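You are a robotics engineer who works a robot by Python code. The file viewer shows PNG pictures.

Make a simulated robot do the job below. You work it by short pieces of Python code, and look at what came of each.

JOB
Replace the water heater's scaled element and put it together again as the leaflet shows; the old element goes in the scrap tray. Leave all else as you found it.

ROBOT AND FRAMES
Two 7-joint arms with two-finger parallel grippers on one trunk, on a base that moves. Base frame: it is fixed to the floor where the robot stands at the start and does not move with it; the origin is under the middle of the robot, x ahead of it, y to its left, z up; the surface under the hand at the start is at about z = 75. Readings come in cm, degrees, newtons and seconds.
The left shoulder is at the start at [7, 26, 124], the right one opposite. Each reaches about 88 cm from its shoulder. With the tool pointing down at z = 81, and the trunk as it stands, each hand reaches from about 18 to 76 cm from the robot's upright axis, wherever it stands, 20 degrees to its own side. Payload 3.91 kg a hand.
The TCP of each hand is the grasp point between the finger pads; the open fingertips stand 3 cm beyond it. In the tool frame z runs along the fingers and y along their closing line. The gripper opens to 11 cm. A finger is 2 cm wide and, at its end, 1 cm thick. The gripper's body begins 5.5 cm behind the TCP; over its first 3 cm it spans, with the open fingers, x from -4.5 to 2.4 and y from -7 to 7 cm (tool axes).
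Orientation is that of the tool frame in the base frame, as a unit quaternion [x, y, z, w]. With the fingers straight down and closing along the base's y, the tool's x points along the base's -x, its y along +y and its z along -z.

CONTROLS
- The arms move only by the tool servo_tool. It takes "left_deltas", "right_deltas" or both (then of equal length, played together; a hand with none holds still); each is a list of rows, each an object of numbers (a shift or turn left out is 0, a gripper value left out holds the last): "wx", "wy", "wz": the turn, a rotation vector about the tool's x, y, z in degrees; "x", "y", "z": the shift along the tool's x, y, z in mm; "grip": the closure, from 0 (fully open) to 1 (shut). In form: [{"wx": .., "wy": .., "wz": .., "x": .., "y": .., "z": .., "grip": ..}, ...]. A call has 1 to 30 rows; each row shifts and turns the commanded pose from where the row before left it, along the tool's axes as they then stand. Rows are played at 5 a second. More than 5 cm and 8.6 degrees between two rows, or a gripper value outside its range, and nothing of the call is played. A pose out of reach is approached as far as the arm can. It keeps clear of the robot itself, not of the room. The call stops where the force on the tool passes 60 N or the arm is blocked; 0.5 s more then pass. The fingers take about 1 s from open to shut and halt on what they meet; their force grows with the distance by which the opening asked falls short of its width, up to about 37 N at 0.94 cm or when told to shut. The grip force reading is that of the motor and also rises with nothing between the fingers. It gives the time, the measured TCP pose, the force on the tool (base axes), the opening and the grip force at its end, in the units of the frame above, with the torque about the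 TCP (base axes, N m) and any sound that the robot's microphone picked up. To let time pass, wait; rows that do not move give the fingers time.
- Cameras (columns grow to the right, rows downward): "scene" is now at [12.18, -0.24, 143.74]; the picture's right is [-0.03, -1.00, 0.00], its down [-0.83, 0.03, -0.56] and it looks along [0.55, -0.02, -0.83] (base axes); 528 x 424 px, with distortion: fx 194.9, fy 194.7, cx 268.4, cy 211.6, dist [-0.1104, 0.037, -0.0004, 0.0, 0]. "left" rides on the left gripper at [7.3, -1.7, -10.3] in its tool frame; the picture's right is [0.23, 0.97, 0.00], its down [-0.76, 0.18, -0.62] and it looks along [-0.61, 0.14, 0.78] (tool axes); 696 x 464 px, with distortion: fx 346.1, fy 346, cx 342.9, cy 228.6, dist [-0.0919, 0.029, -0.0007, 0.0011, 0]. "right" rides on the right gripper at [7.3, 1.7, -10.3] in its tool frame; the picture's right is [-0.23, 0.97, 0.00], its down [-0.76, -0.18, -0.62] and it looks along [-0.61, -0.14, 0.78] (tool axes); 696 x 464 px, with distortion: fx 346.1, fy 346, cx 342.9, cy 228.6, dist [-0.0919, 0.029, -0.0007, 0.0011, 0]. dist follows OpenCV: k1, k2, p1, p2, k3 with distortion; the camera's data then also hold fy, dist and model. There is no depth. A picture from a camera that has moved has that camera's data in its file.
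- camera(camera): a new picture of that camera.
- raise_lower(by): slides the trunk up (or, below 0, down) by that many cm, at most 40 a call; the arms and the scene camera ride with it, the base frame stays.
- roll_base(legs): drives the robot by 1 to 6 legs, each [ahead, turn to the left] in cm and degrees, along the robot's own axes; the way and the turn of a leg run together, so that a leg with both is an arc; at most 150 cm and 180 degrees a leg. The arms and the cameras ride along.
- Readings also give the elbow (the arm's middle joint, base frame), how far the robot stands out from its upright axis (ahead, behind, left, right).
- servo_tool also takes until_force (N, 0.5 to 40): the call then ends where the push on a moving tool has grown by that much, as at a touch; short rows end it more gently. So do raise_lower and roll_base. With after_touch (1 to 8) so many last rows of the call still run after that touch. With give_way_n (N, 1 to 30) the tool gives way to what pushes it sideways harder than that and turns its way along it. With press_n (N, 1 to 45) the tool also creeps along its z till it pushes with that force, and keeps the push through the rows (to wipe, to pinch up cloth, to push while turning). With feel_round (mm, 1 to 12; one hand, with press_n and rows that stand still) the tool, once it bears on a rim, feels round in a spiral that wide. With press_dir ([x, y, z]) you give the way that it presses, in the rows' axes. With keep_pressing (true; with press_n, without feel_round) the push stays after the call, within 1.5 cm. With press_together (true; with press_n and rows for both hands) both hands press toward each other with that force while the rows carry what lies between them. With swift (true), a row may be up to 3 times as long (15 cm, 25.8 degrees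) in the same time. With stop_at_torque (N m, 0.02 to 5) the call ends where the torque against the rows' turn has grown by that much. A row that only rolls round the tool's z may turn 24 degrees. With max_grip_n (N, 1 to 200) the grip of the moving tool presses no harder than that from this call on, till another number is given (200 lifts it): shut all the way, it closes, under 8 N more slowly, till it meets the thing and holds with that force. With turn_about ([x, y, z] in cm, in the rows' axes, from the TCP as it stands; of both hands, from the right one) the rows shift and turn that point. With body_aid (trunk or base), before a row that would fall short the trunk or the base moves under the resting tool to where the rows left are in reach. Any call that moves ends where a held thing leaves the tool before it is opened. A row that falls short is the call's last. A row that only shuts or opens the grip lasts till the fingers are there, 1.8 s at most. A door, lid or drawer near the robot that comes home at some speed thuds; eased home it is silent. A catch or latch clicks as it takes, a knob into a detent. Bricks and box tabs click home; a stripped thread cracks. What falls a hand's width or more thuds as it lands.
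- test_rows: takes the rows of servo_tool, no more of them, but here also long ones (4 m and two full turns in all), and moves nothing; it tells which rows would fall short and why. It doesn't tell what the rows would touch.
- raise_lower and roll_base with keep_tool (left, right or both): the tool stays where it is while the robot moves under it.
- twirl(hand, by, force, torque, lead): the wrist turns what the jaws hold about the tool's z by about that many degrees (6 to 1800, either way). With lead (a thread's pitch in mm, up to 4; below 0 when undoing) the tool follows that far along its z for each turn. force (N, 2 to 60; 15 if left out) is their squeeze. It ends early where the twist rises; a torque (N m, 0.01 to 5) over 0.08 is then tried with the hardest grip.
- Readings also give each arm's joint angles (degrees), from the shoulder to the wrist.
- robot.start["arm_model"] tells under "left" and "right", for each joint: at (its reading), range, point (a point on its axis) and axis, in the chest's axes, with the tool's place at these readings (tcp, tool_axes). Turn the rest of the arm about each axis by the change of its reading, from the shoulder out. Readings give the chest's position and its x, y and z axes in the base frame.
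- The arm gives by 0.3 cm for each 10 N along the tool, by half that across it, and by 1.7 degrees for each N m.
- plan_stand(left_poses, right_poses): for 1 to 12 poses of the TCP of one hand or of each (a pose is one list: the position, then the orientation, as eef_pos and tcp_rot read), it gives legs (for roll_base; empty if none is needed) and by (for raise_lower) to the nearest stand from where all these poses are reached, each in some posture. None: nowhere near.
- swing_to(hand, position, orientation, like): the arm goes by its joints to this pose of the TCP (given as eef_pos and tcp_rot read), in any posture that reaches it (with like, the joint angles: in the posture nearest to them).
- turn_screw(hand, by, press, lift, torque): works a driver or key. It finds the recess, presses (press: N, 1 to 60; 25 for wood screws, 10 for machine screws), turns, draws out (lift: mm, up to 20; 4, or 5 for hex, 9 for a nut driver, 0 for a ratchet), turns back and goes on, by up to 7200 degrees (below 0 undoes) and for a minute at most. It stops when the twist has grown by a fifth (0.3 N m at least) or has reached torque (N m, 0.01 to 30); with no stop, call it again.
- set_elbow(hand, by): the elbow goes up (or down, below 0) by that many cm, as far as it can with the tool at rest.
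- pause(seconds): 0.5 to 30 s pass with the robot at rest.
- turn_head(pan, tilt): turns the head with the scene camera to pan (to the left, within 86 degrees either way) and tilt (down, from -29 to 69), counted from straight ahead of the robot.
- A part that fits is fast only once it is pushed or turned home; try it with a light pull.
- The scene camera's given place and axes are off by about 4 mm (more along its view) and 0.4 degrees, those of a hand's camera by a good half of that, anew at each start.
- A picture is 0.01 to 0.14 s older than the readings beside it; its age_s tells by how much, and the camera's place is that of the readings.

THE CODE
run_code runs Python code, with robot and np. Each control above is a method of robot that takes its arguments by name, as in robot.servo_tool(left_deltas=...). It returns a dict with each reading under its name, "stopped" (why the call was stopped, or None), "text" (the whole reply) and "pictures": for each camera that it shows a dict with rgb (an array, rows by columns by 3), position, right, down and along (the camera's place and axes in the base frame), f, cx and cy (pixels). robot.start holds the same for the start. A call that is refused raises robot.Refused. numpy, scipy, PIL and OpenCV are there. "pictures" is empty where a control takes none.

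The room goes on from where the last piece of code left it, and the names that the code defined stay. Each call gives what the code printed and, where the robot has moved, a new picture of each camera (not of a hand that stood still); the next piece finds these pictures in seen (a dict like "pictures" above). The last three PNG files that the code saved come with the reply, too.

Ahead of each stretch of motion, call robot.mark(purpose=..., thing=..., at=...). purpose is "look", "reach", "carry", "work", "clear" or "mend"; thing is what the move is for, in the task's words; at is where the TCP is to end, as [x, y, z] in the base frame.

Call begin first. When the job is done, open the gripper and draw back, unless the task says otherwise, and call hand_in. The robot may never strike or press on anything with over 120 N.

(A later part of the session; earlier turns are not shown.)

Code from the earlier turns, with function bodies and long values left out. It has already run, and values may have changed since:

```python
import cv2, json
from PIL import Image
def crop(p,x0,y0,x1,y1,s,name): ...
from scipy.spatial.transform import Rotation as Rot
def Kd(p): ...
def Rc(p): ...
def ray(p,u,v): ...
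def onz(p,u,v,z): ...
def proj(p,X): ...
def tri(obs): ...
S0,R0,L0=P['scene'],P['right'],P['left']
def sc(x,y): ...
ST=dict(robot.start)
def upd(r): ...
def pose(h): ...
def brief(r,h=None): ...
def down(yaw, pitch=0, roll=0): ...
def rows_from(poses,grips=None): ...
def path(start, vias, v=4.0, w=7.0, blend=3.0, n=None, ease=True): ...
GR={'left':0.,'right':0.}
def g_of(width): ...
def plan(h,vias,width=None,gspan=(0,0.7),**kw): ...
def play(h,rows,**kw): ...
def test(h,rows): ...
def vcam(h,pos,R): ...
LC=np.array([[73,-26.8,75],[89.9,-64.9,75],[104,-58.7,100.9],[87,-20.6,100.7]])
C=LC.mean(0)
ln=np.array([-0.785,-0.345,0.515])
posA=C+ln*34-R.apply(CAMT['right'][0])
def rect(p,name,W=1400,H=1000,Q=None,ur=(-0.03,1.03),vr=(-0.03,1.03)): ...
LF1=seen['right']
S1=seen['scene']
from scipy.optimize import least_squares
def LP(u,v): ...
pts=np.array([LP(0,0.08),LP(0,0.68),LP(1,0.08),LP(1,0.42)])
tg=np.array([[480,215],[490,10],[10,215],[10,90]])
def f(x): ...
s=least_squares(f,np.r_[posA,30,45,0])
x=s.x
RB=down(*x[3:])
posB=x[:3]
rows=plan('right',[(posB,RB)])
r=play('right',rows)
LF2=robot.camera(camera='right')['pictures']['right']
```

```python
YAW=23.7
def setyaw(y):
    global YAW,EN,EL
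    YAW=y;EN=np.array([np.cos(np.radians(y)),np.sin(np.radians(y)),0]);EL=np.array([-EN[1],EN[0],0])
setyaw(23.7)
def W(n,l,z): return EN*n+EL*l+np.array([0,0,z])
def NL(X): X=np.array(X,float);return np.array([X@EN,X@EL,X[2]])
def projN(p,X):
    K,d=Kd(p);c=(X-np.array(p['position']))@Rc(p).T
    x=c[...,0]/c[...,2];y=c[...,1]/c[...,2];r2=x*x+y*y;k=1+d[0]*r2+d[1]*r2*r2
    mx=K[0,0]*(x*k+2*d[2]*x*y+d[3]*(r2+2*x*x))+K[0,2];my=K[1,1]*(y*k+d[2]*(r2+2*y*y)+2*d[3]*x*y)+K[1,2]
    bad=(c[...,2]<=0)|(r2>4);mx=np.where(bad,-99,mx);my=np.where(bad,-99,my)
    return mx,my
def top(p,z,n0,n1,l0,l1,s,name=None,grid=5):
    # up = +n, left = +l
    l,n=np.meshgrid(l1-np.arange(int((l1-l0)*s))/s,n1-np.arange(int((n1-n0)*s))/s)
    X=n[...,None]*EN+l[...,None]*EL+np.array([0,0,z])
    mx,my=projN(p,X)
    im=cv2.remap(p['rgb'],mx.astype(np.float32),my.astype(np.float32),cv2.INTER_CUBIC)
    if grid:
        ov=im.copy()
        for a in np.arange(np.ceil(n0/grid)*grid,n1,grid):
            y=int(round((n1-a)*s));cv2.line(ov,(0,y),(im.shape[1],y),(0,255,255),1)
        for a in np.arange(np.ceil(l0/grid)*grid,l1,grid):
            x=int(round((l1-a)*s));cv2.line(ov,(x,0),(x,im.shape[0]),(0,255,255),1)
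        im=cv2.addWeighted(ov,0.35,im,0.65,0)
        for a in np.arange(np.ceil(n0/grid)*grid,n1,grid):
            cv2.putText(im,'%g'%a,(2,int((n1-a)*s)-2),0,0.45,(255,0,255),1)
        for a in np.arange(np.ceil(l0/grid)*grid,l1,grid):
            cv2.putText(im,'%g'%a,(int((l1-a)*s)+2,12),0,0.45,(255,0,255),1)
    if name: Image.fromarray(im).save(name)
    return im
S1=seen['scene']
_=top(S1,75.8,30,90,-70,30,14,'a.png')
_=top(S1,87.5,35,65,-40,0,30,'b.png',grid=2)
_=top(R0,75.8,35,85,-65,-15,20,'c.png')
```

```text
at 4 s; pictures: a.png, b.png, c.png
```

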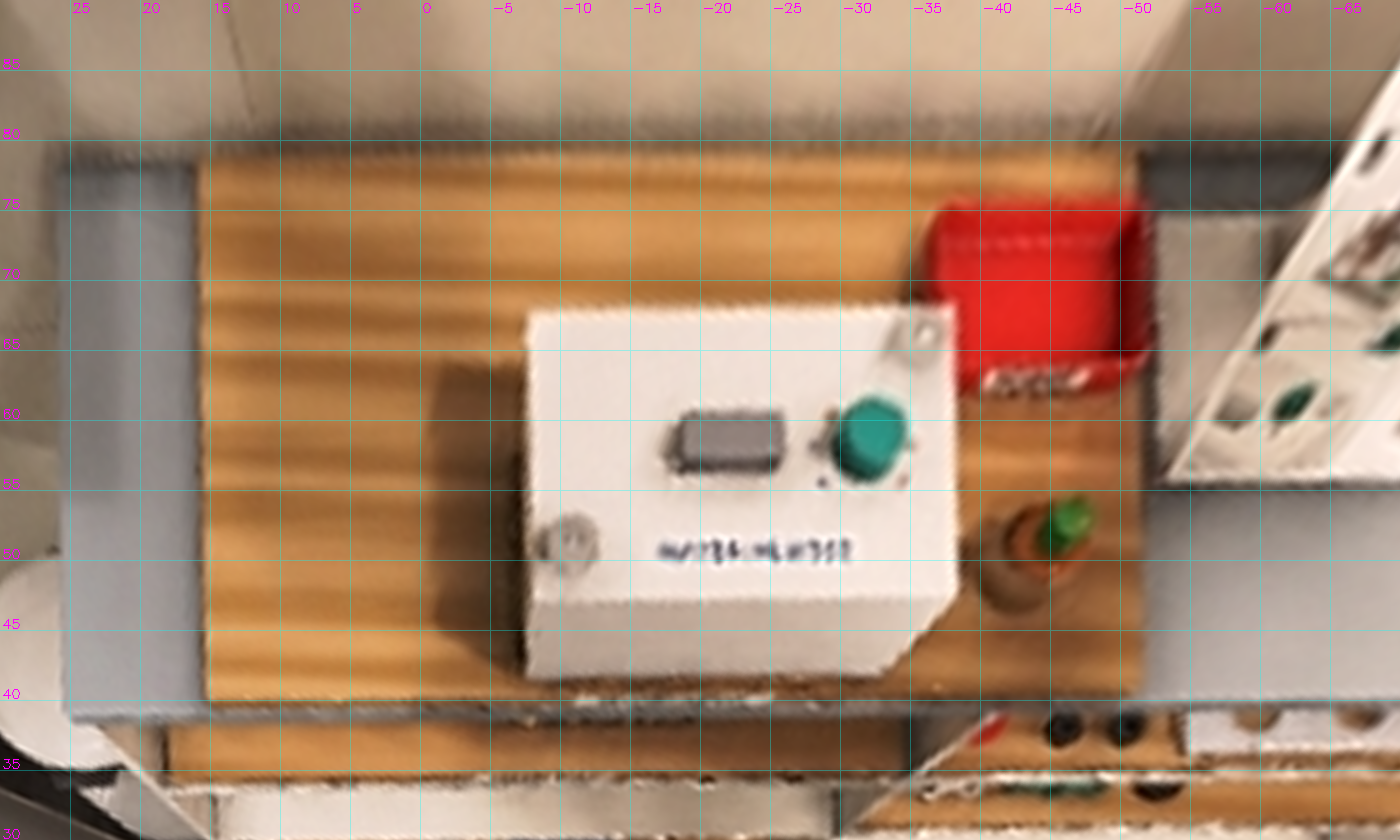

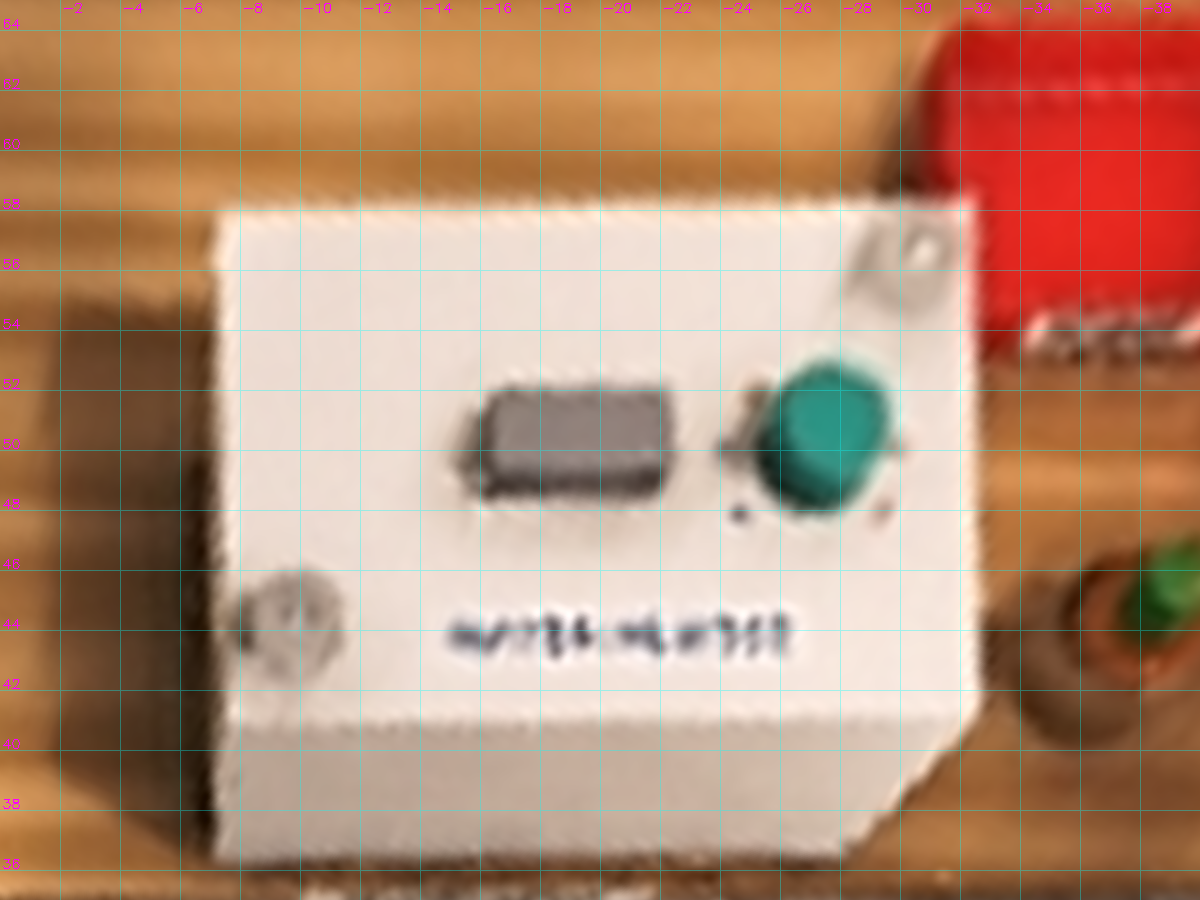

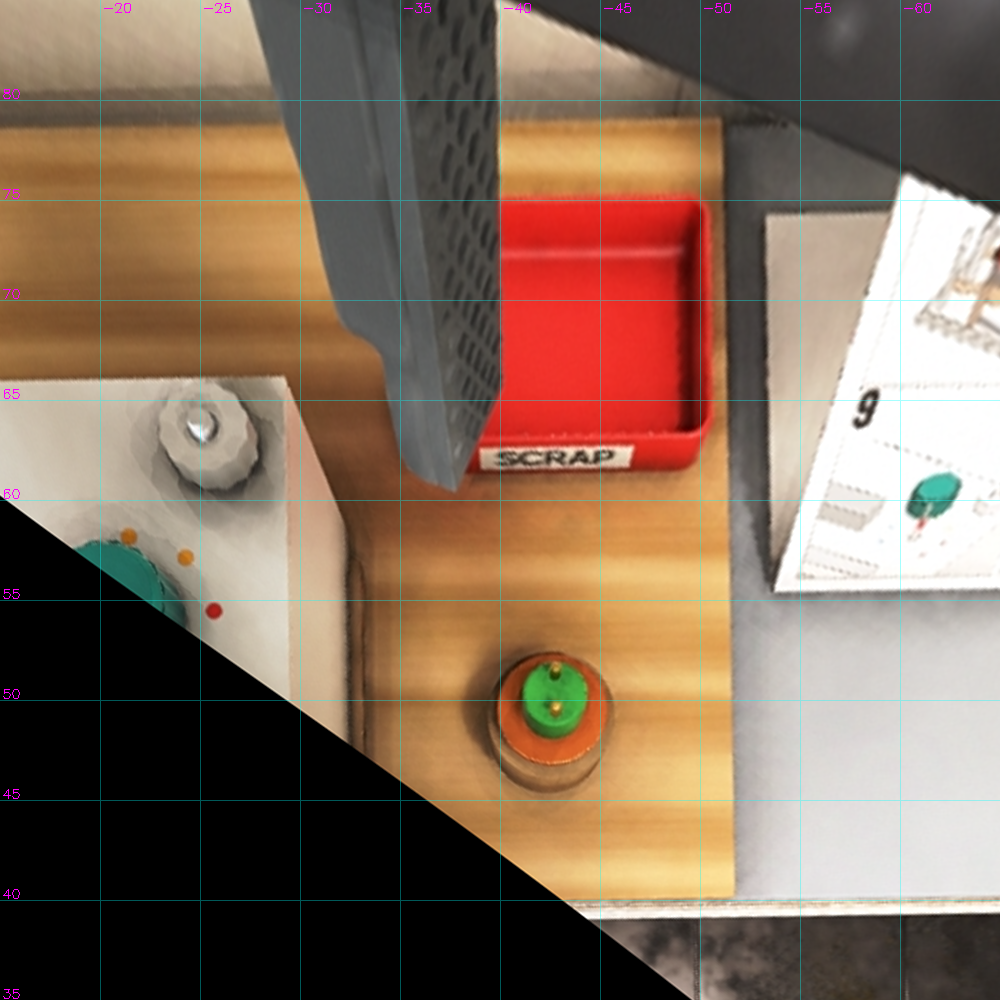

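```python
setyaw(24.6)
def onn(p,u,v,n):
    o,r=ray(p,u,v); return o+r*(n-o@EN)/(r@EN)
for n in (79.5,81): print('bracket',NL(onn(S1,300,91,n)))
for n in (72,74,76): print('rail',NL(onn(S1,312,99,n)),NL(onn(S1,200,127,n)))
crop(S1,120,250,360,330,5,'a.png')
crop(L0,560,0,696,260,4,'b.png')
crop(S1,0,150,180,320,5,'c.png')
print(NL(onz(S1,265,309,0)),NL(onz(S1,265,309,25)))
def PZ(n,l,z,yaw=0): return list(W(n,l,z))+list(down(YAW+yaw).as_quat())
print(robot.plan_stand(right_poses=[PZ(66,-44,86),PZ(50,-17,84),PZ(48,-60,78),PZ(48,-43,83),PZ(50,-17,100),PZ(50,-17,86,90)],left_poses=[PZ(44,-10,90),PZ(50,-20,90),PZ(50,-20,104),PZ(52,9,90)])['text'])
```

```text
bracket [ 79.5  -53.81 107.71]
bracket [ 81.   -54.87 106.92]
rail [ 72.   -54.6  107.52] [ 72.   -10.81 107.84]
rail [ 74.   -56.21 106.34] [ 74.   -10.99 106.67]
rail [ 76.   -57.83 105.15] [ 76.   -11.17 105.49]
[ 26.64 -10.52   0.  ] [23.91 -9.61 25.  ]
legs: [[0.0, -45.0], [21.21, 0.0], [0.0, 75.0]]
by: -30.0
at 4 s; pictures: scene, a.png, b.png, c.png
```

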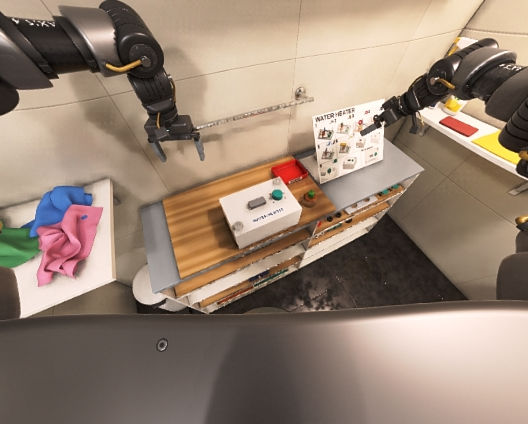

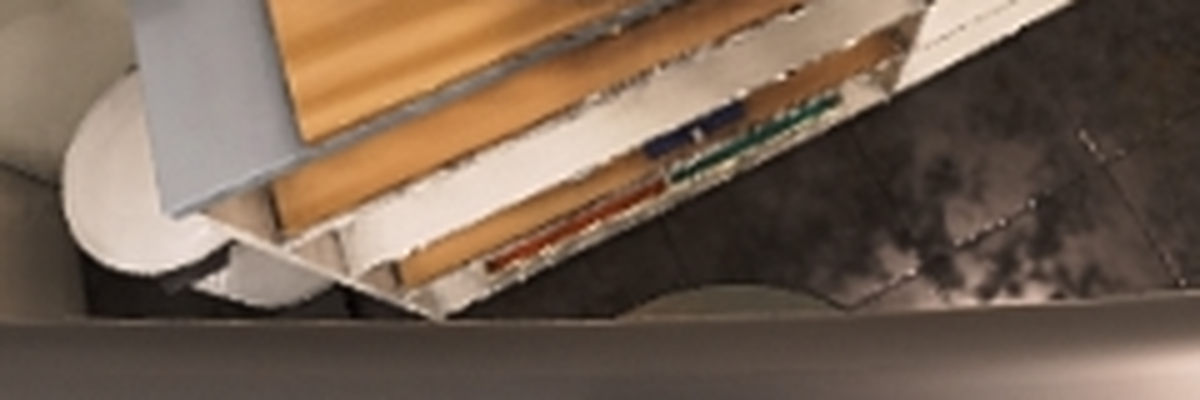

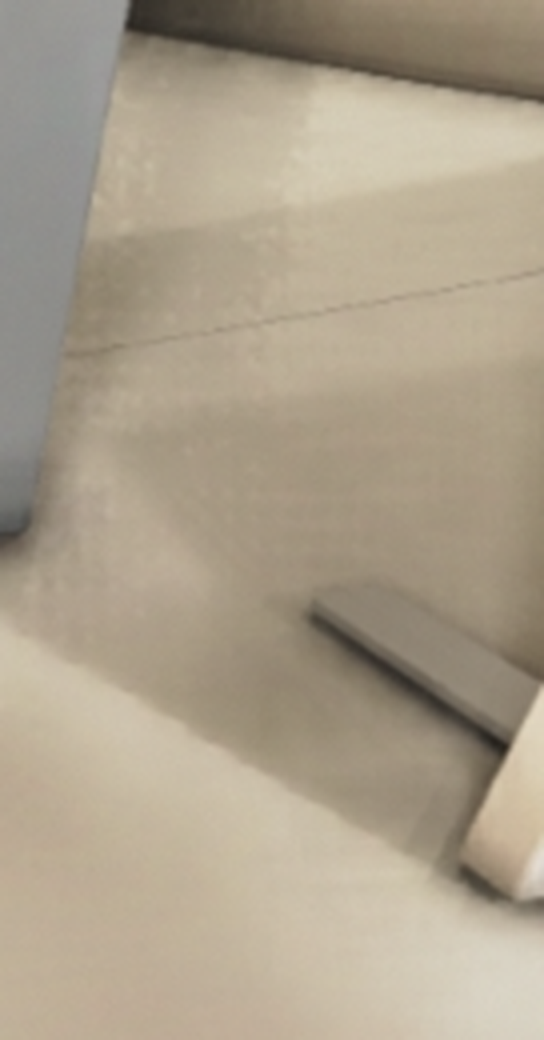

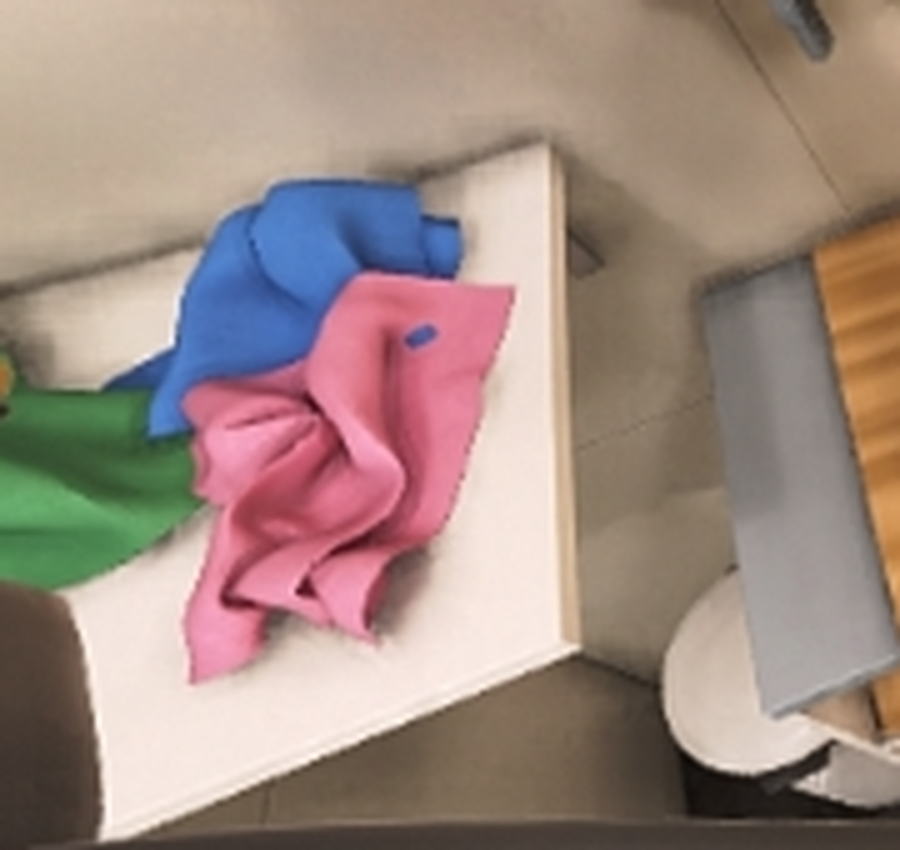

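```python
print(NL(onn(S1,110,179,80)),NL(onn(S1,398,103,80)))
def plan2(vl,vr,wl=None,wr=None,**kw):
    n=max(len(path(pose('left'),vl,**kw)),len(path(pose('right'),vr,**kw)))-1
    return plan('left',vl,wl,n=n,**kw),plan('right',vr,wr,n=n,**kw)
def play2(rl,rr,**kw):
    for i in range(0,len(rl),30):
        r=upd(robot.servo_tool(left_deltas=rl[i:i+30],right_deltas=rr[i:i+30],**kw))
        for h,rows in(('left',rl),('right',rr)):
            for row in rows[i:i+30]:
                if 'grip' in row: GR[h]=row['grip']
        if r['stopped']:break
    return r
rl,rr=plan2([([39,17,106],down(0))],[([39,-10,106],down(0))])
print(len(rl),robot.test_rows(left_deltas=rl,right_deltas=rr)['text'])
```

```text
[80.   26.14 93.92] [  80.   -127.87   88.3 ]
16 left hand would fall short: row 9, 10, 11, 12, 13, 14, 15 (row 9: joint 5, 7 at its end (1 is at the shoulder); short by 0.9 cm and 0.0 degrees; another posture of the arm reaches the last pose; with body_aid the robot looks for a place from which the rows are in reach)
right hand would fall short: row 12, 13, 14, 15, 16 (row 12: joint 5, 7 at its end (1 is at the shoulder); short by 1.9 cm and 2.0 degrees; another posture of the arm reaches the last pose; with body_aid the robot looks for a place from which the rows are in reach)
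at 4 s; pictures: scene
```

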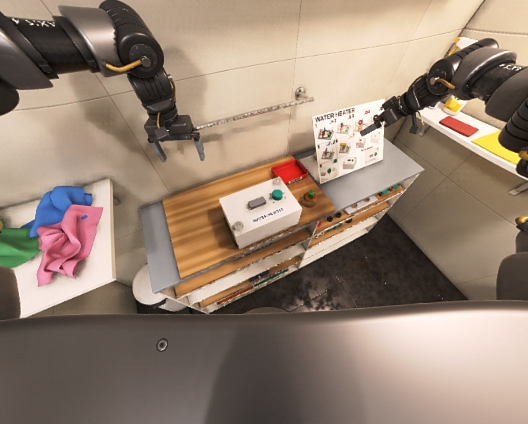

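```python
AM=robot.start['arm_model']
def rotm(a,t):
    K=np.array([[0,-a[2],a[1]],[a[2],0,-a[0]],[-a[1],a[0],0]]);return np.eye(3)+np.sin(t)*K+(1-np.cos(t))*K@K
def fk(h,q,jac=False):
    m=AM[h];R=np.eye(3);t=np.zeros(3);pts=[];axs=[]
    for i in range(7):
        a=np.array(m['axis'][i]);a=a/np.linalg.norm(a);p=np.array(m['point'][i])
        pts.append(R@p+t);axs.append(R@a)
        Ri=rotm(a,np.radians(q[i]-m['at'][i]));t=t+R@(p-Ri@p);R=R@Ri
    P_=R@np.array(m['tcp'])+t;Rt=R@np.array(m['tool_axes']).T
    if jac:
        J=np.array([np.r_[np.cross(a,P_-p),a*20] for a,p in zip(axs,pts)]).T*np.pi/180
        return P_,Rt,pts,J
    return P_,Rt,pts
print(fk('right',ST['right_joint angles'])[0]+np.array(ST['chest position']),ST['right_eef_pos'],ST['chest position'])
def ik(h,p,R,q0,iters=150):
    rg=np.array(AM[h]['range']);q=np.array(q0,float);Rm=R.as_matrix()
    for it in range(iters):
        P_,Rt,pts,J=fk(h,q,True)
        e=np.r_[p-P_,Rot.from_matrix(Rm@Rt.T).as_rotvec()*20]
        Jp=J.T@np.linalg.inv(J@J.T+1e-4*np.eye(6))
        g=np.exp(-(q-rg[:,0])/8)-np.exp(-(rg[:,1]-q)/8)
        dq=Jp@e+(np.eye(7)-Jp@J)@np.clip(g*10,-4,4)*(it<iters-10)
        dq*=min(1,10/np.abs(dq).max());q=np.clip(q+dq,rg[:,0],rg[:,1])
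    return q,np.linalg.norm(e),np.minimum(q-rg[:,0],rg[:,1]-q),pts[3]
q0=robot.start['right_joint angles']
for cz in (124,110,96):
  for (x,y) in ((44,3),(44,-22),(59,-24),(34,-5),(52,3)):
    for z in (84,102):
        out=[]
        for yaw in (0,90):
            q,e,mg,el=ik('right',np.array([x,y,z-cz]),down(yaw),q0,60)
            out.append('yaw%d e%.1f m%.0f(j%d) q%s elz %.0f ely %.0f'%(yaw,e,mg.min(),mg.argmin()+1,q.round().astype(int),el[2]+cz,el[1]))
        print(cz,x,y,z,' | '.join(out))
```

```text
[ 75.6  -42.09 105.68] [75.47, -42.15, 105.55] [0.12, -0.02, 123.97]
124 44 3 84 yaw0 e2.1 m0(j5) q[ 73  -4 -93  84 -84 -17 172] elz 113 ely -20 | yaw90 e0.0 m15(j2) q[  88   -8 -117   89  -63   -1   97] elz 121 ely -18
124 44 3 102 yaw0 e7.2 m0(j5) q[ 98  -4 -91  98 -84   7 172] elz 129 ely -21 | yaw90 e0.0 m17(j2) q[ 114   -6 -113  101  -60   19  108] elz 138 ely -19
124 44 -22 84 yaw0 e0.0 m3(j7) q[  86   31 -114  112  -66  -13  169] elz 120 ely -43 | yaw90 e0.0 m23(j5) q[  90   29 -121  112  -61  -11   80] elz 122 ely -42
124 44 -22 102 yaw0 e2.8 m0(j7) q[ 114   32 -115  125  -69   10  172] elz 136 ely -44 | yaw90 e0.0 m19(j4) q[ 118   30 -122  125  -62   10   91] elz 139 ely -43
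124 59 -24 84 yaw0 e0.0 m22(j5) q[  88   22 -118   74  -62    6  144] elz 121 ely -38 | yaw90 e0.0 m25(j5) q[  90   21 -122   75  -59    8   56] elz 122 ely -37
124 59 -24 102 yaw0 e0.0 m18(j5) q[ 112   23 -124   86  -66   22  152] elz 136 ely -38 | yaw90 e0.0 m20(j5) q[ 113   22 -126   87  -64   23   63] elz 136 ely -38
124 34 -5 84 yaw0 e10.8 m0(j5) q[  75    5 -102  117  -84  -20  172] elz 113 ely -26 | yaw90 e0.0 m22(j2) q[  89   -1 -121  118  -62  -15  116] elz 122 ely -23
124 34 -5 102 yaw0 e15.8 m0(j7) q[ 110    4 -101  132  -70    8  172] elz 136 ely -26 | yaw90 e0.0 m12(j4) q[ 117    2 -110  132  -58    8  127] elz 140 ely -24
124 52 3 84 yaw0 e0.0 m8(j7) q[  81   -8 -105   65  -74   -2  164] elz 117 ely -18 | yaw90 e0.0 m13(j2) q[  87  -10 -118   69  -63    7   82] elz 121 ely -17
124 52 3 102 yaw0 e0.7 m0(j7) q[ 103   -6 -102   78  -80   15  172] elz 132 ely -19 | yaw90 e0.0 m15(j2) q[ 112   -8 -118   83  -62   26   92] elz 137 ely -18
110 44 3 84 yaw0 e6.7 m0(j5) q[ 93  -4 -92  96 -84   2 172] elz 112 ely -20 | yaw90 e0.0 m16(j2) q[ 109   -7 -114  100  -61   14  107] elz 121 ely -19
110 44 3 102 yaw0 e6.4 m0(j5) q[117  -3 -89  94 -84  27 172] elz 127 ely -21 | yaw90 e0.0 m18(j2) q[ 133   -5 -111   98  -59   38  106] elz 135 ely -20
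110 44 -22 84 yaw0 e2.5 m0(j7) q[ 107   32 -115  123  -69    4  172] elz 119 ely -44 | yaw90 e0.0 m20(j4) q[ 112   30 -122  124  -62    5   90] elz 121 ely -43
110 44 -22 102 yaw0 e1.8 m0(j7) q[ 134   31 -115  121  -70   32  172] elz 133 ely -43 | yaw90 e0.0 m21(j5) q[ 139   29 -122  121  -63   32   88] elz 135 ely -42
110 59 -24 84 yaw0 e0.0 m19(j5) q[ 107   23 -123   85  -65   17  151] elz 119 ely -39 | yaw90 e0.0 m21(j5) q[ 108   23 -125   86  -63   18   62] elz 119 ely -38
110 59 -24 102 yaw0 e0.0 m15(j5) q[ 129   18 -131   82  -69   40  148] elz 131 ely -36 | yaw90 e0.0 m15(j3) q[ 129   18 -132   83  -68   40   58] elz 132 ely -36
110 34 -5 84 yaw0 e15.4 m0(j7) q[ 103    3 -104  130  -71    2  172] elz 118 ely -25 | yaw90 e0.0 m14(j4) q[ 111    0 -113  130  -59    2  126] elz 123 ely -23
110 34 -5 102 yaw0 e14.6 m0(j7) q[124   9 -87 128 -74  31 172] elz 131 ely -29 | yaw90 e0.0 m16(j4) q[ 135    9 -100  128  -58   32  125] elz 136 ely -29
110 52 3 84 yaw0 e0.5 m0(j7) q[  98   -6 -103   77  -78   11  172] elz 115 ely -19 | yaw90 e0.0 m14(j2) q[ 107   -9 -118   81  -62   21   91] elz 119 ely -18
110 52 3 102 yaw0 e0.2 m0(j7) q[ 124   -8 -109   75  -76   38  172] elz 130 ely -18 | yaw90 e0.0 m14(j2) q[ 129   -9 -119   79  -61   45   90] elz 132 ely -17
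96 44 3 84 yaw0 e7.1 m0(j5) q[112  -3 -89  96 -84  21 172] elz 110 ely -21 | yaw90 e0.0 m18(j2) q[ 128   -5 -111  100  -59   32  107] elz 118 ely -20
96 44 3 102 yaw0 e0.4 m0(j7) q[ 142   -7 -104   79  -82   55  172] elz 125 ely -18 | yaw90 e0.0 m16(j2) q[ 149   -7 -116   84  -61   62   94] elz 127 ely -18
96 44 -22 84 yaw0 e2.5 m0(j7) q[ 128   32 -115  123  -70   25  172] elz 116 ely -44 | yaw90 e0.0 m20(j4) q[ 133   30 -122  124  -63   26   90] elz 118 ely -43
96 44 -22 102 yaw0 e0.0 m9(j7) q[ 154   24 -125  106  -72   54  163] elz 127 ely -39 | yaw90 e0.0 m14(j1) q[ 156   23 -128  106  -69   54   73] elz 128 ely -38
96 59 -24 84 yaw0 e0.0 m16(j5) q[ 124   20 -129   85  -68   34  150] elz 115 ely -37 | yaw90 e0.0 m17(j3) q[ 125   20 -130   85  -67   35   61] elz 115 ely -37
96 59 -24 102 yaw0 e0.6 m0(j3) q[ 141    5 -147   63  -76   66  129] elz 124 ely -28 | yaw90 e0.6 m0(j3) q[ 141    5 -147   63  -76   66   39] elz 124 ely -28
96 34 -5 84 yaw0 e15.4 m0(j7) q[121   8 -91 130 -71  25 172] elz 115 ely -28 | yaw90 e0.0 m14(j4) q[ 130    7 -102  130  -58   25  126] elz 120 ely -28
96 34 -5 102 yaw0 e9.5 m0(j5) q[138  10 -80 111 -84  50 172] elz 124 ely -30 | yaw90 e0.0 m18(j1) q[ 152   11 -100  113  -62   56  111] elz 129 ely -30
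96 52 3 84 yaw0 e0.5 m0(j7) q[ 117   -7 -105   77  -78   30  172] elz 112 ely -19 | yaw90 e0.0 m14(j2) q[ 125   -9 -118   82  -61   39   91] elz 116 ely -18
96 52 3 102 yaw0 e0.0 m5(j2) q[ 143  -18 -130   59  -70   71  160] elz 123 ely -12 | yaw90 e0.0 m7(j2) q[ 145  -16 -133   64  -58   72   80] elz 124 ely -13
at 4 s; pictures: none, as the robot has not moved
```

```python
rl,rr=plan2([([44,15,105],down(-90))],[([46,-13,105],down(90))],6.0,6.5,w=6.7)
t=robot.test_rows(left_deltas=rl,right_deltas=rr)['text'];print(len(rl),t)
if 'short' not in t:
    tgt=W(4,-19,0);x0,y0,h0=ST['robot x, y, heading']
    d=tgt[:2]-[x0,y0];b=np.degrees(np.arctan2(d[1],d[0]))
    robot.mark(purpose='reach',thing='knob of the water heater',at=W(50,-32,105).tolist())
    r=play2(rl,rr);brief(r)
    legs=[[0,b-h0],[float(np.linalg.norm(d)),0],[0,YAW-b]];print(legs)
    r=upd(robot.roll_base(legs=legs));brief(r);print(r['robot x, y, heading'],r['stands out'],r['chest position'])
```

```text
17 every row is in reach
left pos [43.85, 15.28, 105.03] z [0.001, 0.004, -1.0] yaw -90.2 F [0.0, -0.1, -0.5] T [-0.03, 0.0, 0.01] w 6.01 gf 0.0 q [118.7, 21.0, -114.7, 122.4, -64.5, 15.4, 98.8]
right pos [46.41, -12.94, 104.66] z [0.001, -0.004, -1.0] yaw 89.8 F [-0.7, 0.0, 0.0] T [-0.03, 0.02, 0.0] w 6.51 gf 0.0 q [115.9, 17.7, -112.8, 115.0, -66.8, 16.3, 95.8]
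t 7.6 stopped None {"left joints allow a turn about the tool's z of": [270.0, -70.0], "right joints allow a turn about the tool's z of": [70.0, -270.0]}
[[0, np.float64(-53.15769827486062)], [19.520278631835662, 0], [0, np.float64(77.45769827486063)]]
left pos [43.76, 18.17, 104.98] z [0.0, 0.004, -1.0] yaw -62.4 F [-0.3, 0.7, -0.1] T [0.04, 0.02, 0.01] w 6.01 gf 0.1 q [118.6, 21.0, -114.6, 122.4, -64.6, 15.4, 98.9]
right pos [59.02, -5.61, 104.63] z [-0.001, -0.002, -1.0] yaw 117.5 F [0.3, 0.5, -0.2] T [0.0, -0.01, 0.03] w 6.51 gf 0.0 q [115.8, 17.8, -112.7, 115.0, -66.8, 16.3, 95.8]
t 15.1 stopped None {}
[11.7, -15.35, 27.7] [51.9, 28.4, 44.0, 41.8] [11.79, -15.62, 124.05]
at 15 s; pictures: scene, right, left
```

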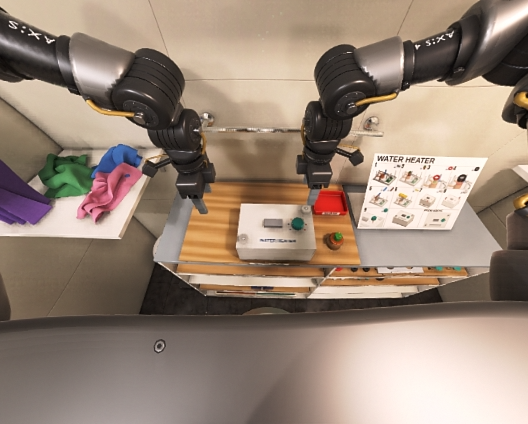

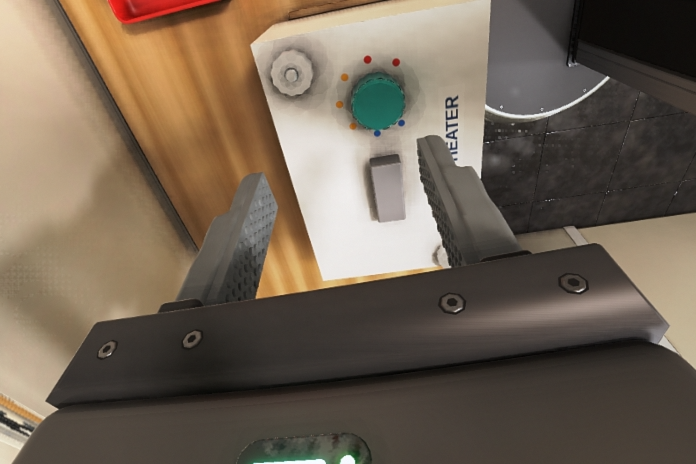

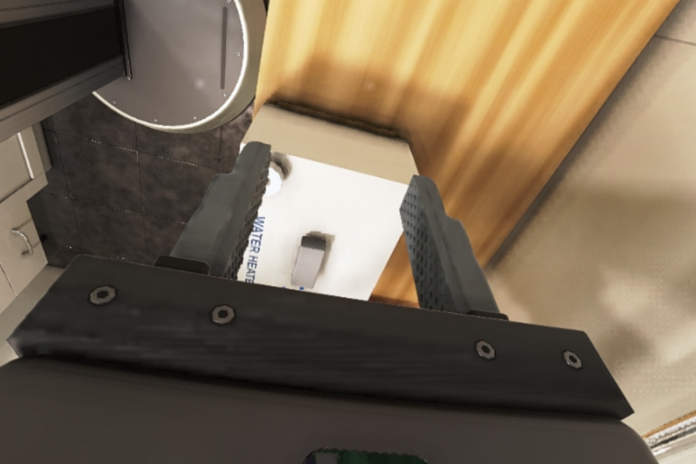

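```python
PICS={}
def snap(name,h):
    r=robot.camera(camera=h);p=dict(r['pictures'][h])
    if h!='scene':
        src=r if h+'_eef_pos' in r else ST
        p['tp']=np.array(src[h+'_eef_pos'],float);p['tR']=Rot.from_quat(src[h+'_tcp_rot']);p['hand']=h
    PICS[name]=p;return p
R2=snap('R2','right');L2=snap('L2','left');S2=snap('S2','scene')
print(robot.camera(camera='right').keys())
def zoom(p,x0,y0,x1,y1,s,name,pts=None,step=10,gamma=1.0):
    im=cv2.resize(p['rgb'][y0:y1,x0:x1],None,fx=s,fy=s,interpolation=cv2.INTER_CUBIC)
    if gamma!=1: im=(255*(im/255.)**gamma).astype(np.uint8)
    f=lambda u,v:(int(round((u-x0+0.5)*s-0.5)),int(round((v-y0+0.5)*s-0.5)))
    for u in range(-(-x0//step)*step,x1,step):
        a=f(u,0)[0];cv2.line(im,(a,0),(a,8),(255,0,255),1);cv2.putText(im,str(u),(a-12,20),0,0.38,(255,0,255),1)
    for v in range(-(-y0//step)*step,y1,step):
        a=f(0,v)[1];cv2.line(im,(0,a),(8,a),(255,0,255),1);cv2.putText(im,str(v),(10,a+4),0,0.38,(255,0,255),1)
    if pts is not None:
        for u,v in pts: cv2.circle(im,f(u,v),1,(0,255,255),-1)
    Image.fromarray(im).save(name);return im
_=zoom(R2,240,10,500,290,4,'a.png')
_=zoom(L2,220,90,440,310,5,'b.png')
_=top(R2,87.3,38,62,-36,-4,40,'c.png',grid=2)
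```

```text
dict_keys(['stopped', 'text', 'taken', 'pictures'])
at 15 s; pictures: a.png, b.png, c.png
```

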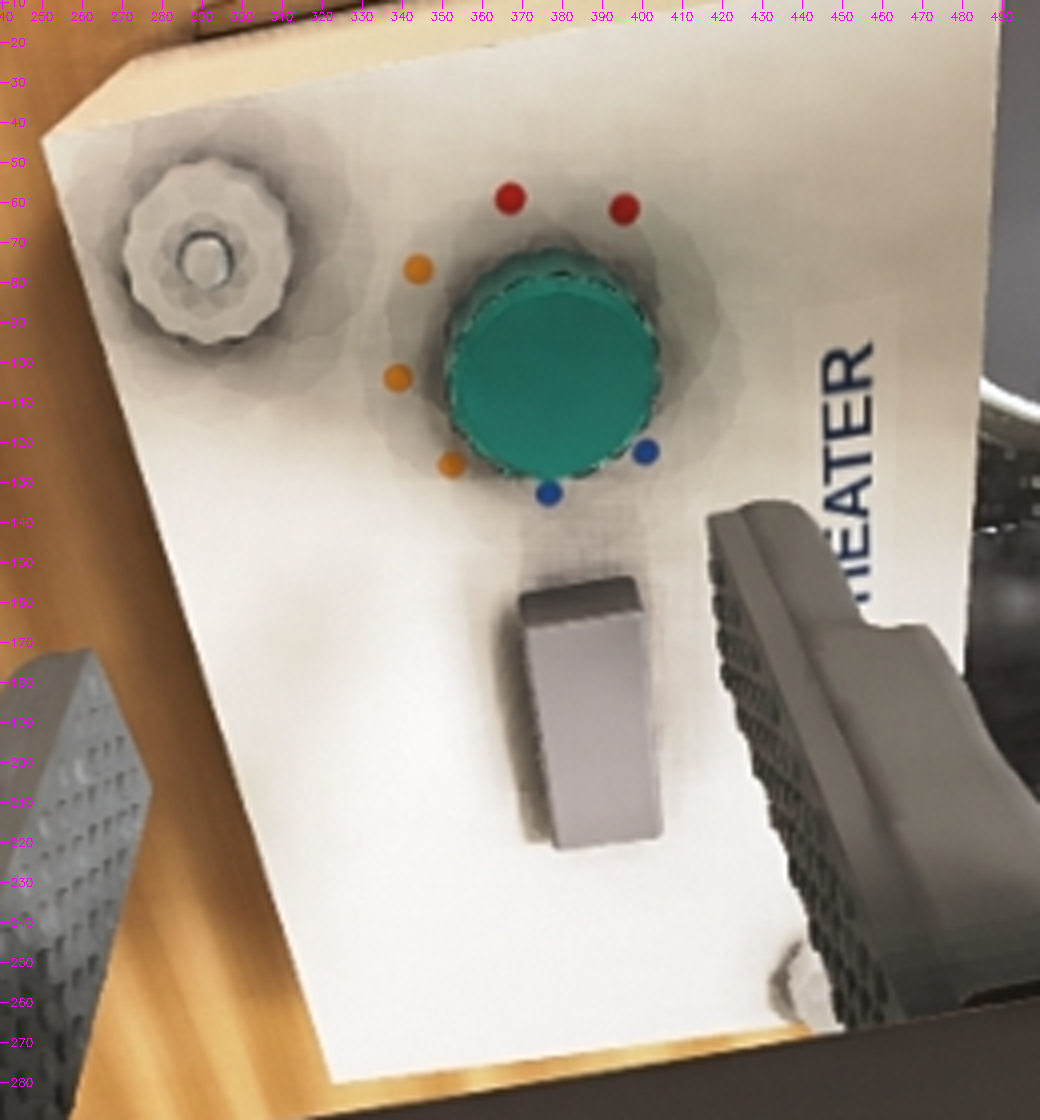

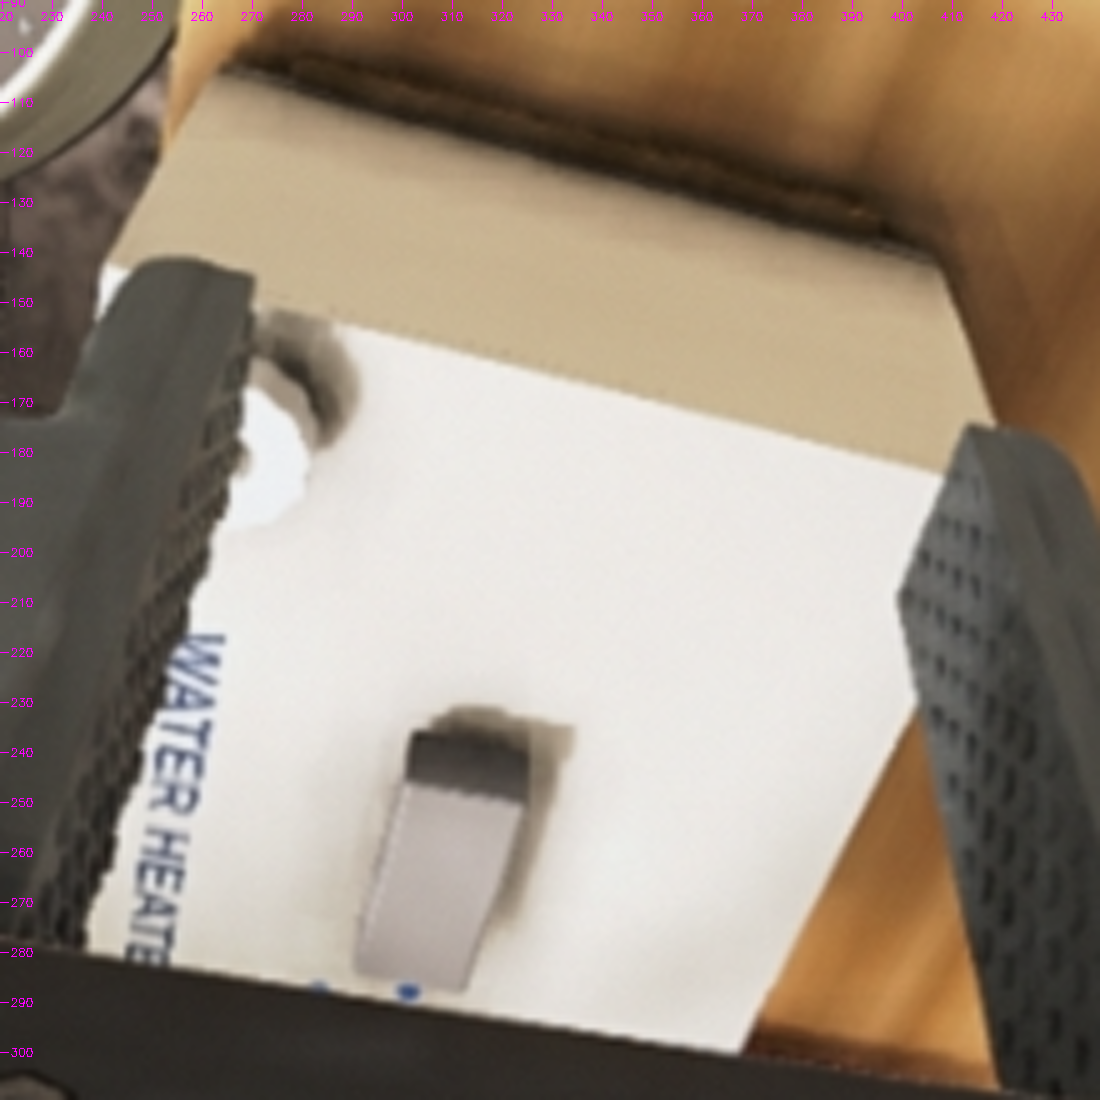

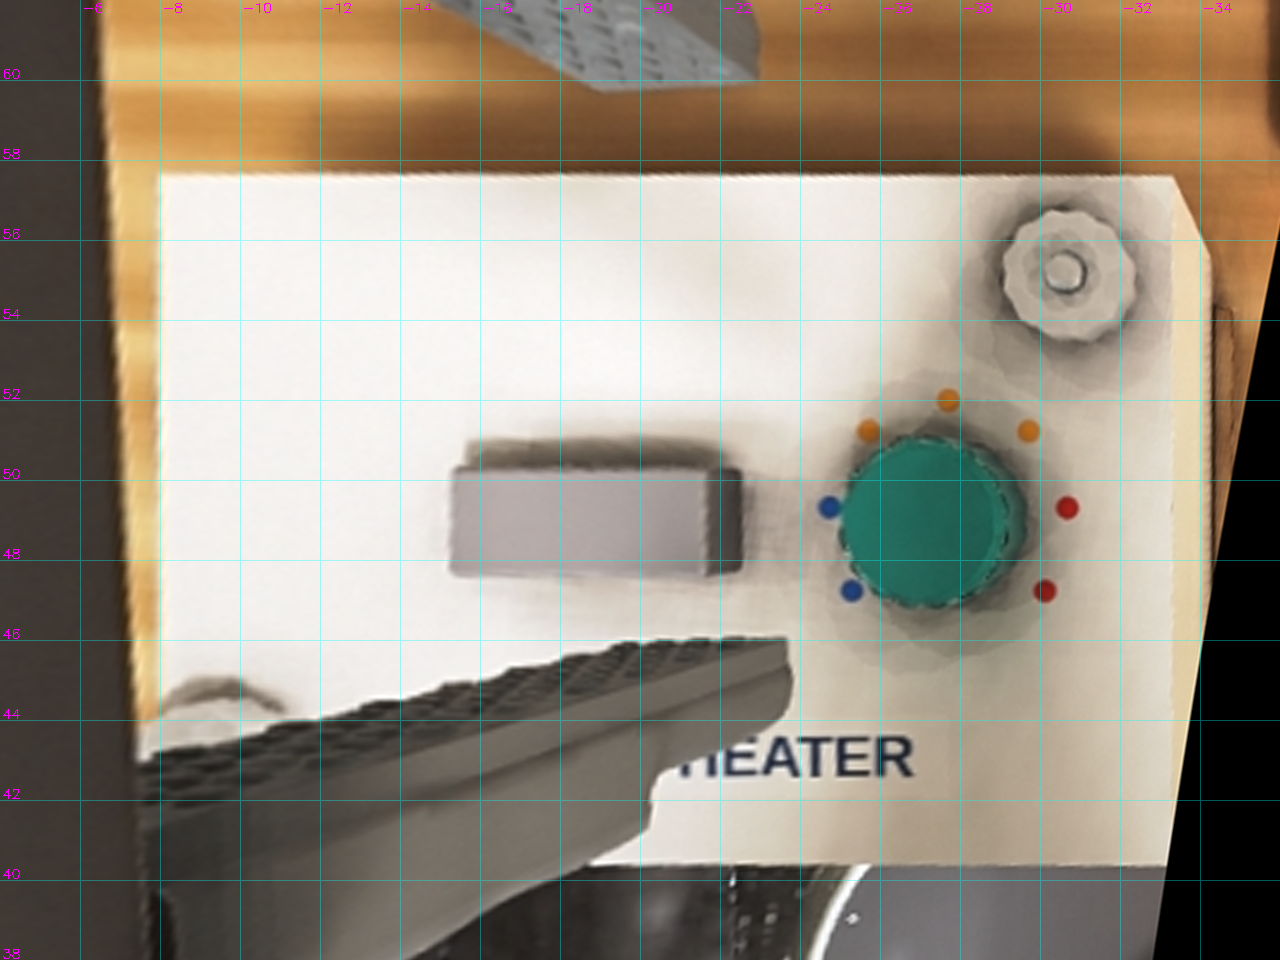

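```python
for nm,p,h in (('R0',R0,'right'),('L0',L0,'left')):
    p['tp']=np.array(robot.start[h+'_eef_pos'],float);p['tR']=Rot.from_quat(robot.start[h+'_tcp_rot']);p['hand']=h;PICS[nm]=p
def blob(p,u,v,r=6,thr=0.5):
    im=p['rgb'].astype(float);u0,v0=int(round(u)),int(round(v))
    sub=im[v0-r:v0+r+1,u0-r:u0+r+1];ch=sub/sub.sum(2,keepdims=True)
    c=ch[r-1:r+2,r-1:r+2].mean((0,1));d=np.linalg.norm(ch-c,axis=2)
    bg=np.median(np.r_[d[0],d[-1],d[:,0],d[:,-1]]);w=np.clip((1-d/bg-0.25)/0.5,0,1)
    yy,xx=np.mgrid[-r:r+1,-r:r+1];w*=(xx**2+yy**2<=r*r)
    return u0+(w*xx).sum()/w.sum(),v0+(w*yy).sum()/w.sum()
def T(*obs):
    X,e=tri(obs);return NL(X),e
print('red',T((R2,*blob(R2,367,59)),(R0,*blob(R0,554,17))))
print('or1',T((R2,*blob(R2,344,77)),(R0,*blob(R0,575,32))))
print('blue',T((R2,*blob(R2,377,133,4)),(L2,301.2,287.7)))
print('corner BR',T((R2,249.8,43.5),(R0,555,125)))
print('h1',T((R2,378.3,221.8),(L2,324.5,250.3)),'h2',T((R2,405.2,218.6),(L2,300.6,245.8)),'h3',T((R2,370.5,166.5),(L2,313,288)),'h4',T((R2,400,162),(L2,290.3,284)))
print('stud',T((R2,291,74.5),(R0,584,88)))
def tool2w(p,X): return p['tp']+p['tR'].apply(X)
for p,w in ((R2,6.51),(L2,6.01),(R0,10.99),(L0,10.98)):
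    print(p['tR'].inv().apply(p['position']-p['tp']),proj(p,tool2w(p,[[1,w/2,3],[-1,w/2,3],[1,-w/2,3],[-1,-w/2,3]])).round(1).tolist())
a=zoom(R2,230,120,470,240,5,'a.png',pts=proj(R2,tool2w(R2,[[x,y*3.255,3] for x in np.linspace(-1,1,9) for y in(-1,1)])))
a=zoom(L2,220,120,460,240,5,'b.png',pts=proj(L2,tool2w(L2,[[x,y*3.005,3] for x in np.linspace(-1,1,9) for y in(-1,1)])))
```

```text
red (array([ 49.33, -30.72,  87.28]), [0.05, 0.05])
or1 (array([ 51.24, -29.74,  87.27]), [0.05, 0.05])
blue (array([ 49.15, -25.08,  87.98]), [0.2, 0.2])
corner BR (array([ 57.56, -33.4 ,  87.43]), [0.02, 0.02])
h1 (array([ 50.07, -17.19,  89.62]), [0.22, 0.22]) h2 (array([ 47.62, -17.16,  89.71]), [0.2, 0.2]) h3 (array([ 50.12, -22.95,  89.61]), [0.13, 0.13]) h4 (array([ 47.64, -22.96,  89.65]), [0.19, 0.19])
stud (array([ 54.89, -31.  ,  88.91]), [0.0, 0.0])
[  7.     1.66 -10.3 ] [[415.9, 129.4], [420.7, 171.9], [263.9, 162.4], [279.4, 200.1]]
[  7.33  -1.74 -10.33] [[417.3, 168.0], [402.2, 204.9], [279.0, 138.5], [273.7, 179.6]]
[  7.32   1.65 -10.32] [[471.2, 125.7], [471.7, 168.5], [219.4, 179.3], [237.4, 214.5]]
[  7.22  -1.72 -10.29] [[468.8, 177.7], [450.5, 213.1], [216.2, 123.8], [215.5, 166.9]]
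at 15 s; pictures: a.png, b.png
```

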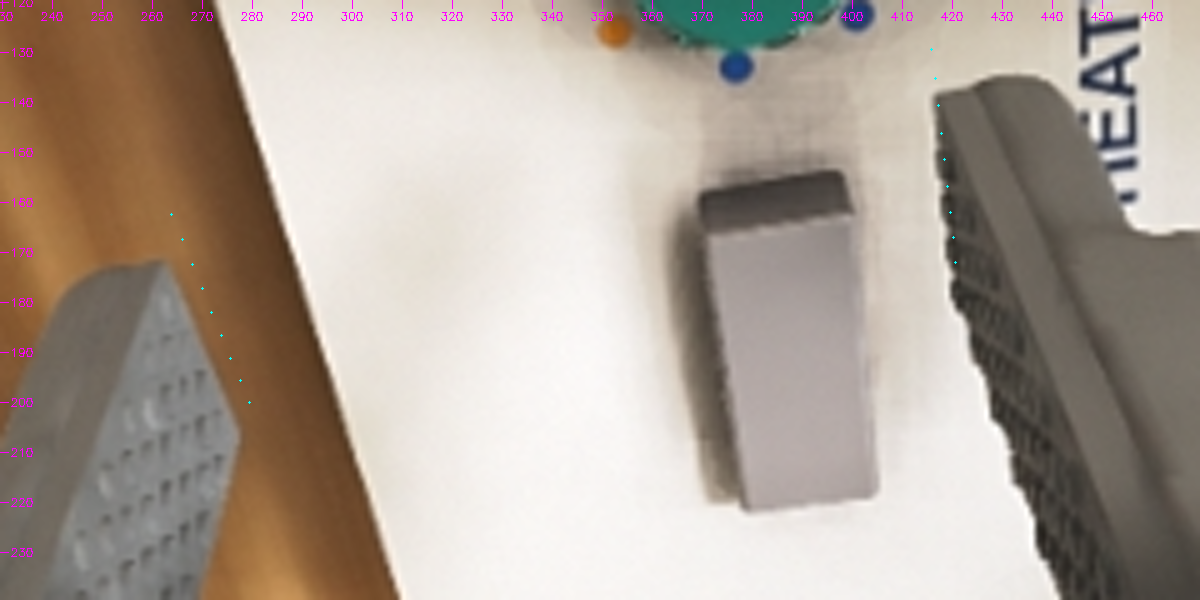

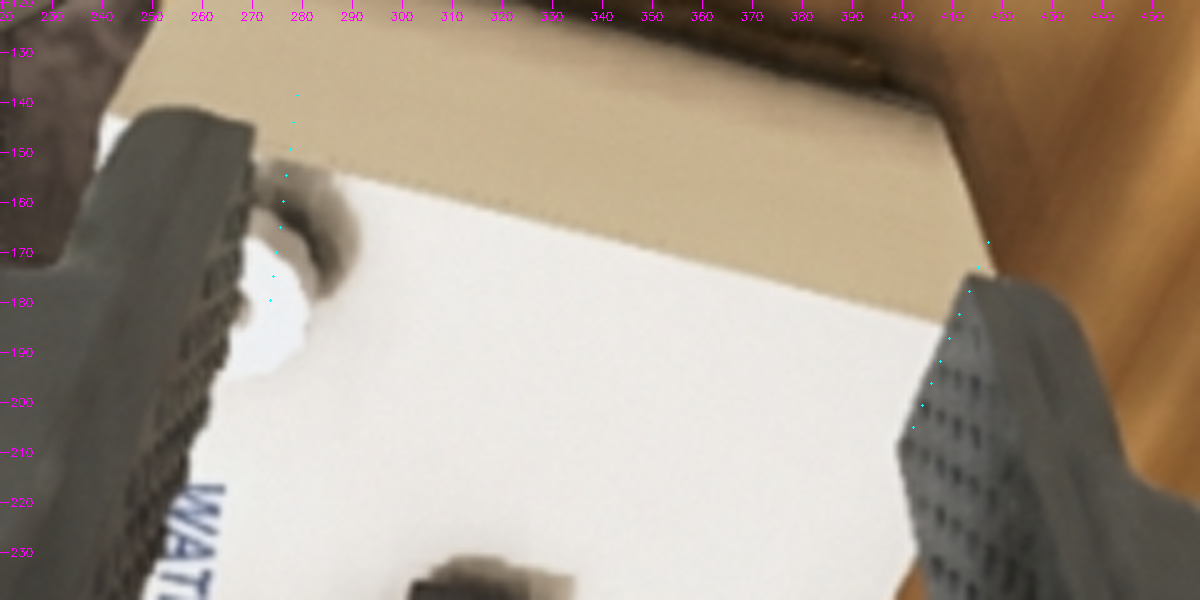

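```python
print(robot.camera(camera='right')['text'])
r=upd(robot.pause(seconds=0.5));print(r['text'])
for nm,h in (('R2b','right'),('L2b','left')):
    p=snap(nm,h);print(p['position'],PICS[nm[:2]]['position'],p['tR'].inv().apply(p['position']-p['tp']),p['tR'].inv().apply(Rc(p)).round(4).tolist())
```

```text
taken
time: 15.7
left_eef_pos: [43.77, 18.19, 104.97]
left_tcp_rot: [0.518, 0.855, 0.002, -0.001]
left_contact_force: [0.0, 0.0, -1.0]
left_mean force: [0.09, 0.01, 0.22]
left_wrist_torque: [-0.02, 0.02, 0.01]
left_gripper_width: 6.01
left_grip_force: 0.0
left_joint angles: [118.7, 21.0, -114.6, 122.4, -64.6, 15.4, 98.9]
left_elbow: [29.76, 35.66, 140.32]
right_eef_pos: [59.01, -5.61, 104.63]
right_tcp_rot: [0.855, -0.519, 0.0, 0.001]
right_contact_force: [0.0, 0.1, -0.1]
right_mean force: [-0.4, 0.04, 0.26]
right_wrist_torque: [0.0, 0.0, -0.03]
right_gripper_width: 6.51
right_grip_force: 0.0
right_joint angles: [115.8, 17.8, -112.7, 115.0, -66.8, 16.3, 95.8]
right_elbow: [63.99, -27.68, 139.04]
trunk travel left (down, up): [-75.0, 19.0]
robot x, y, heading: [11.7, -15.35, 27.7]
stands out: [51.9, 28.4, 44.1, 41.7]
chest position: [11.78, -15.59, 124.05]
chest axes: [[0.8866, 0.4626, -0.0002], [-0.4626, 0.8866, 0.0002], [0.0002, -0.0001, 1.0]]
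head pan, tilt: [-1.9, 56.3]
[ 60.78 -12.56 114.95] [ 60.79 -12.57 114.94] [  6.99   1.65 -10.31] [[-0.2286, 0.9736, 0.0013], [-0.7617, -0.1779, -0.6231], [-0.6062, -0.1435, 0.7822]]
[ 38.84  23.82 115.32] [ 38.82  23.81 115.33] [  7.31  -1.74 -10.33] [[0.2253, 0.9743, 0.0024], [-0.762, 0.1777, -0.6227], [-0.607, 0.1385, 0.7824]]
at 16 s; pictures: scene
```

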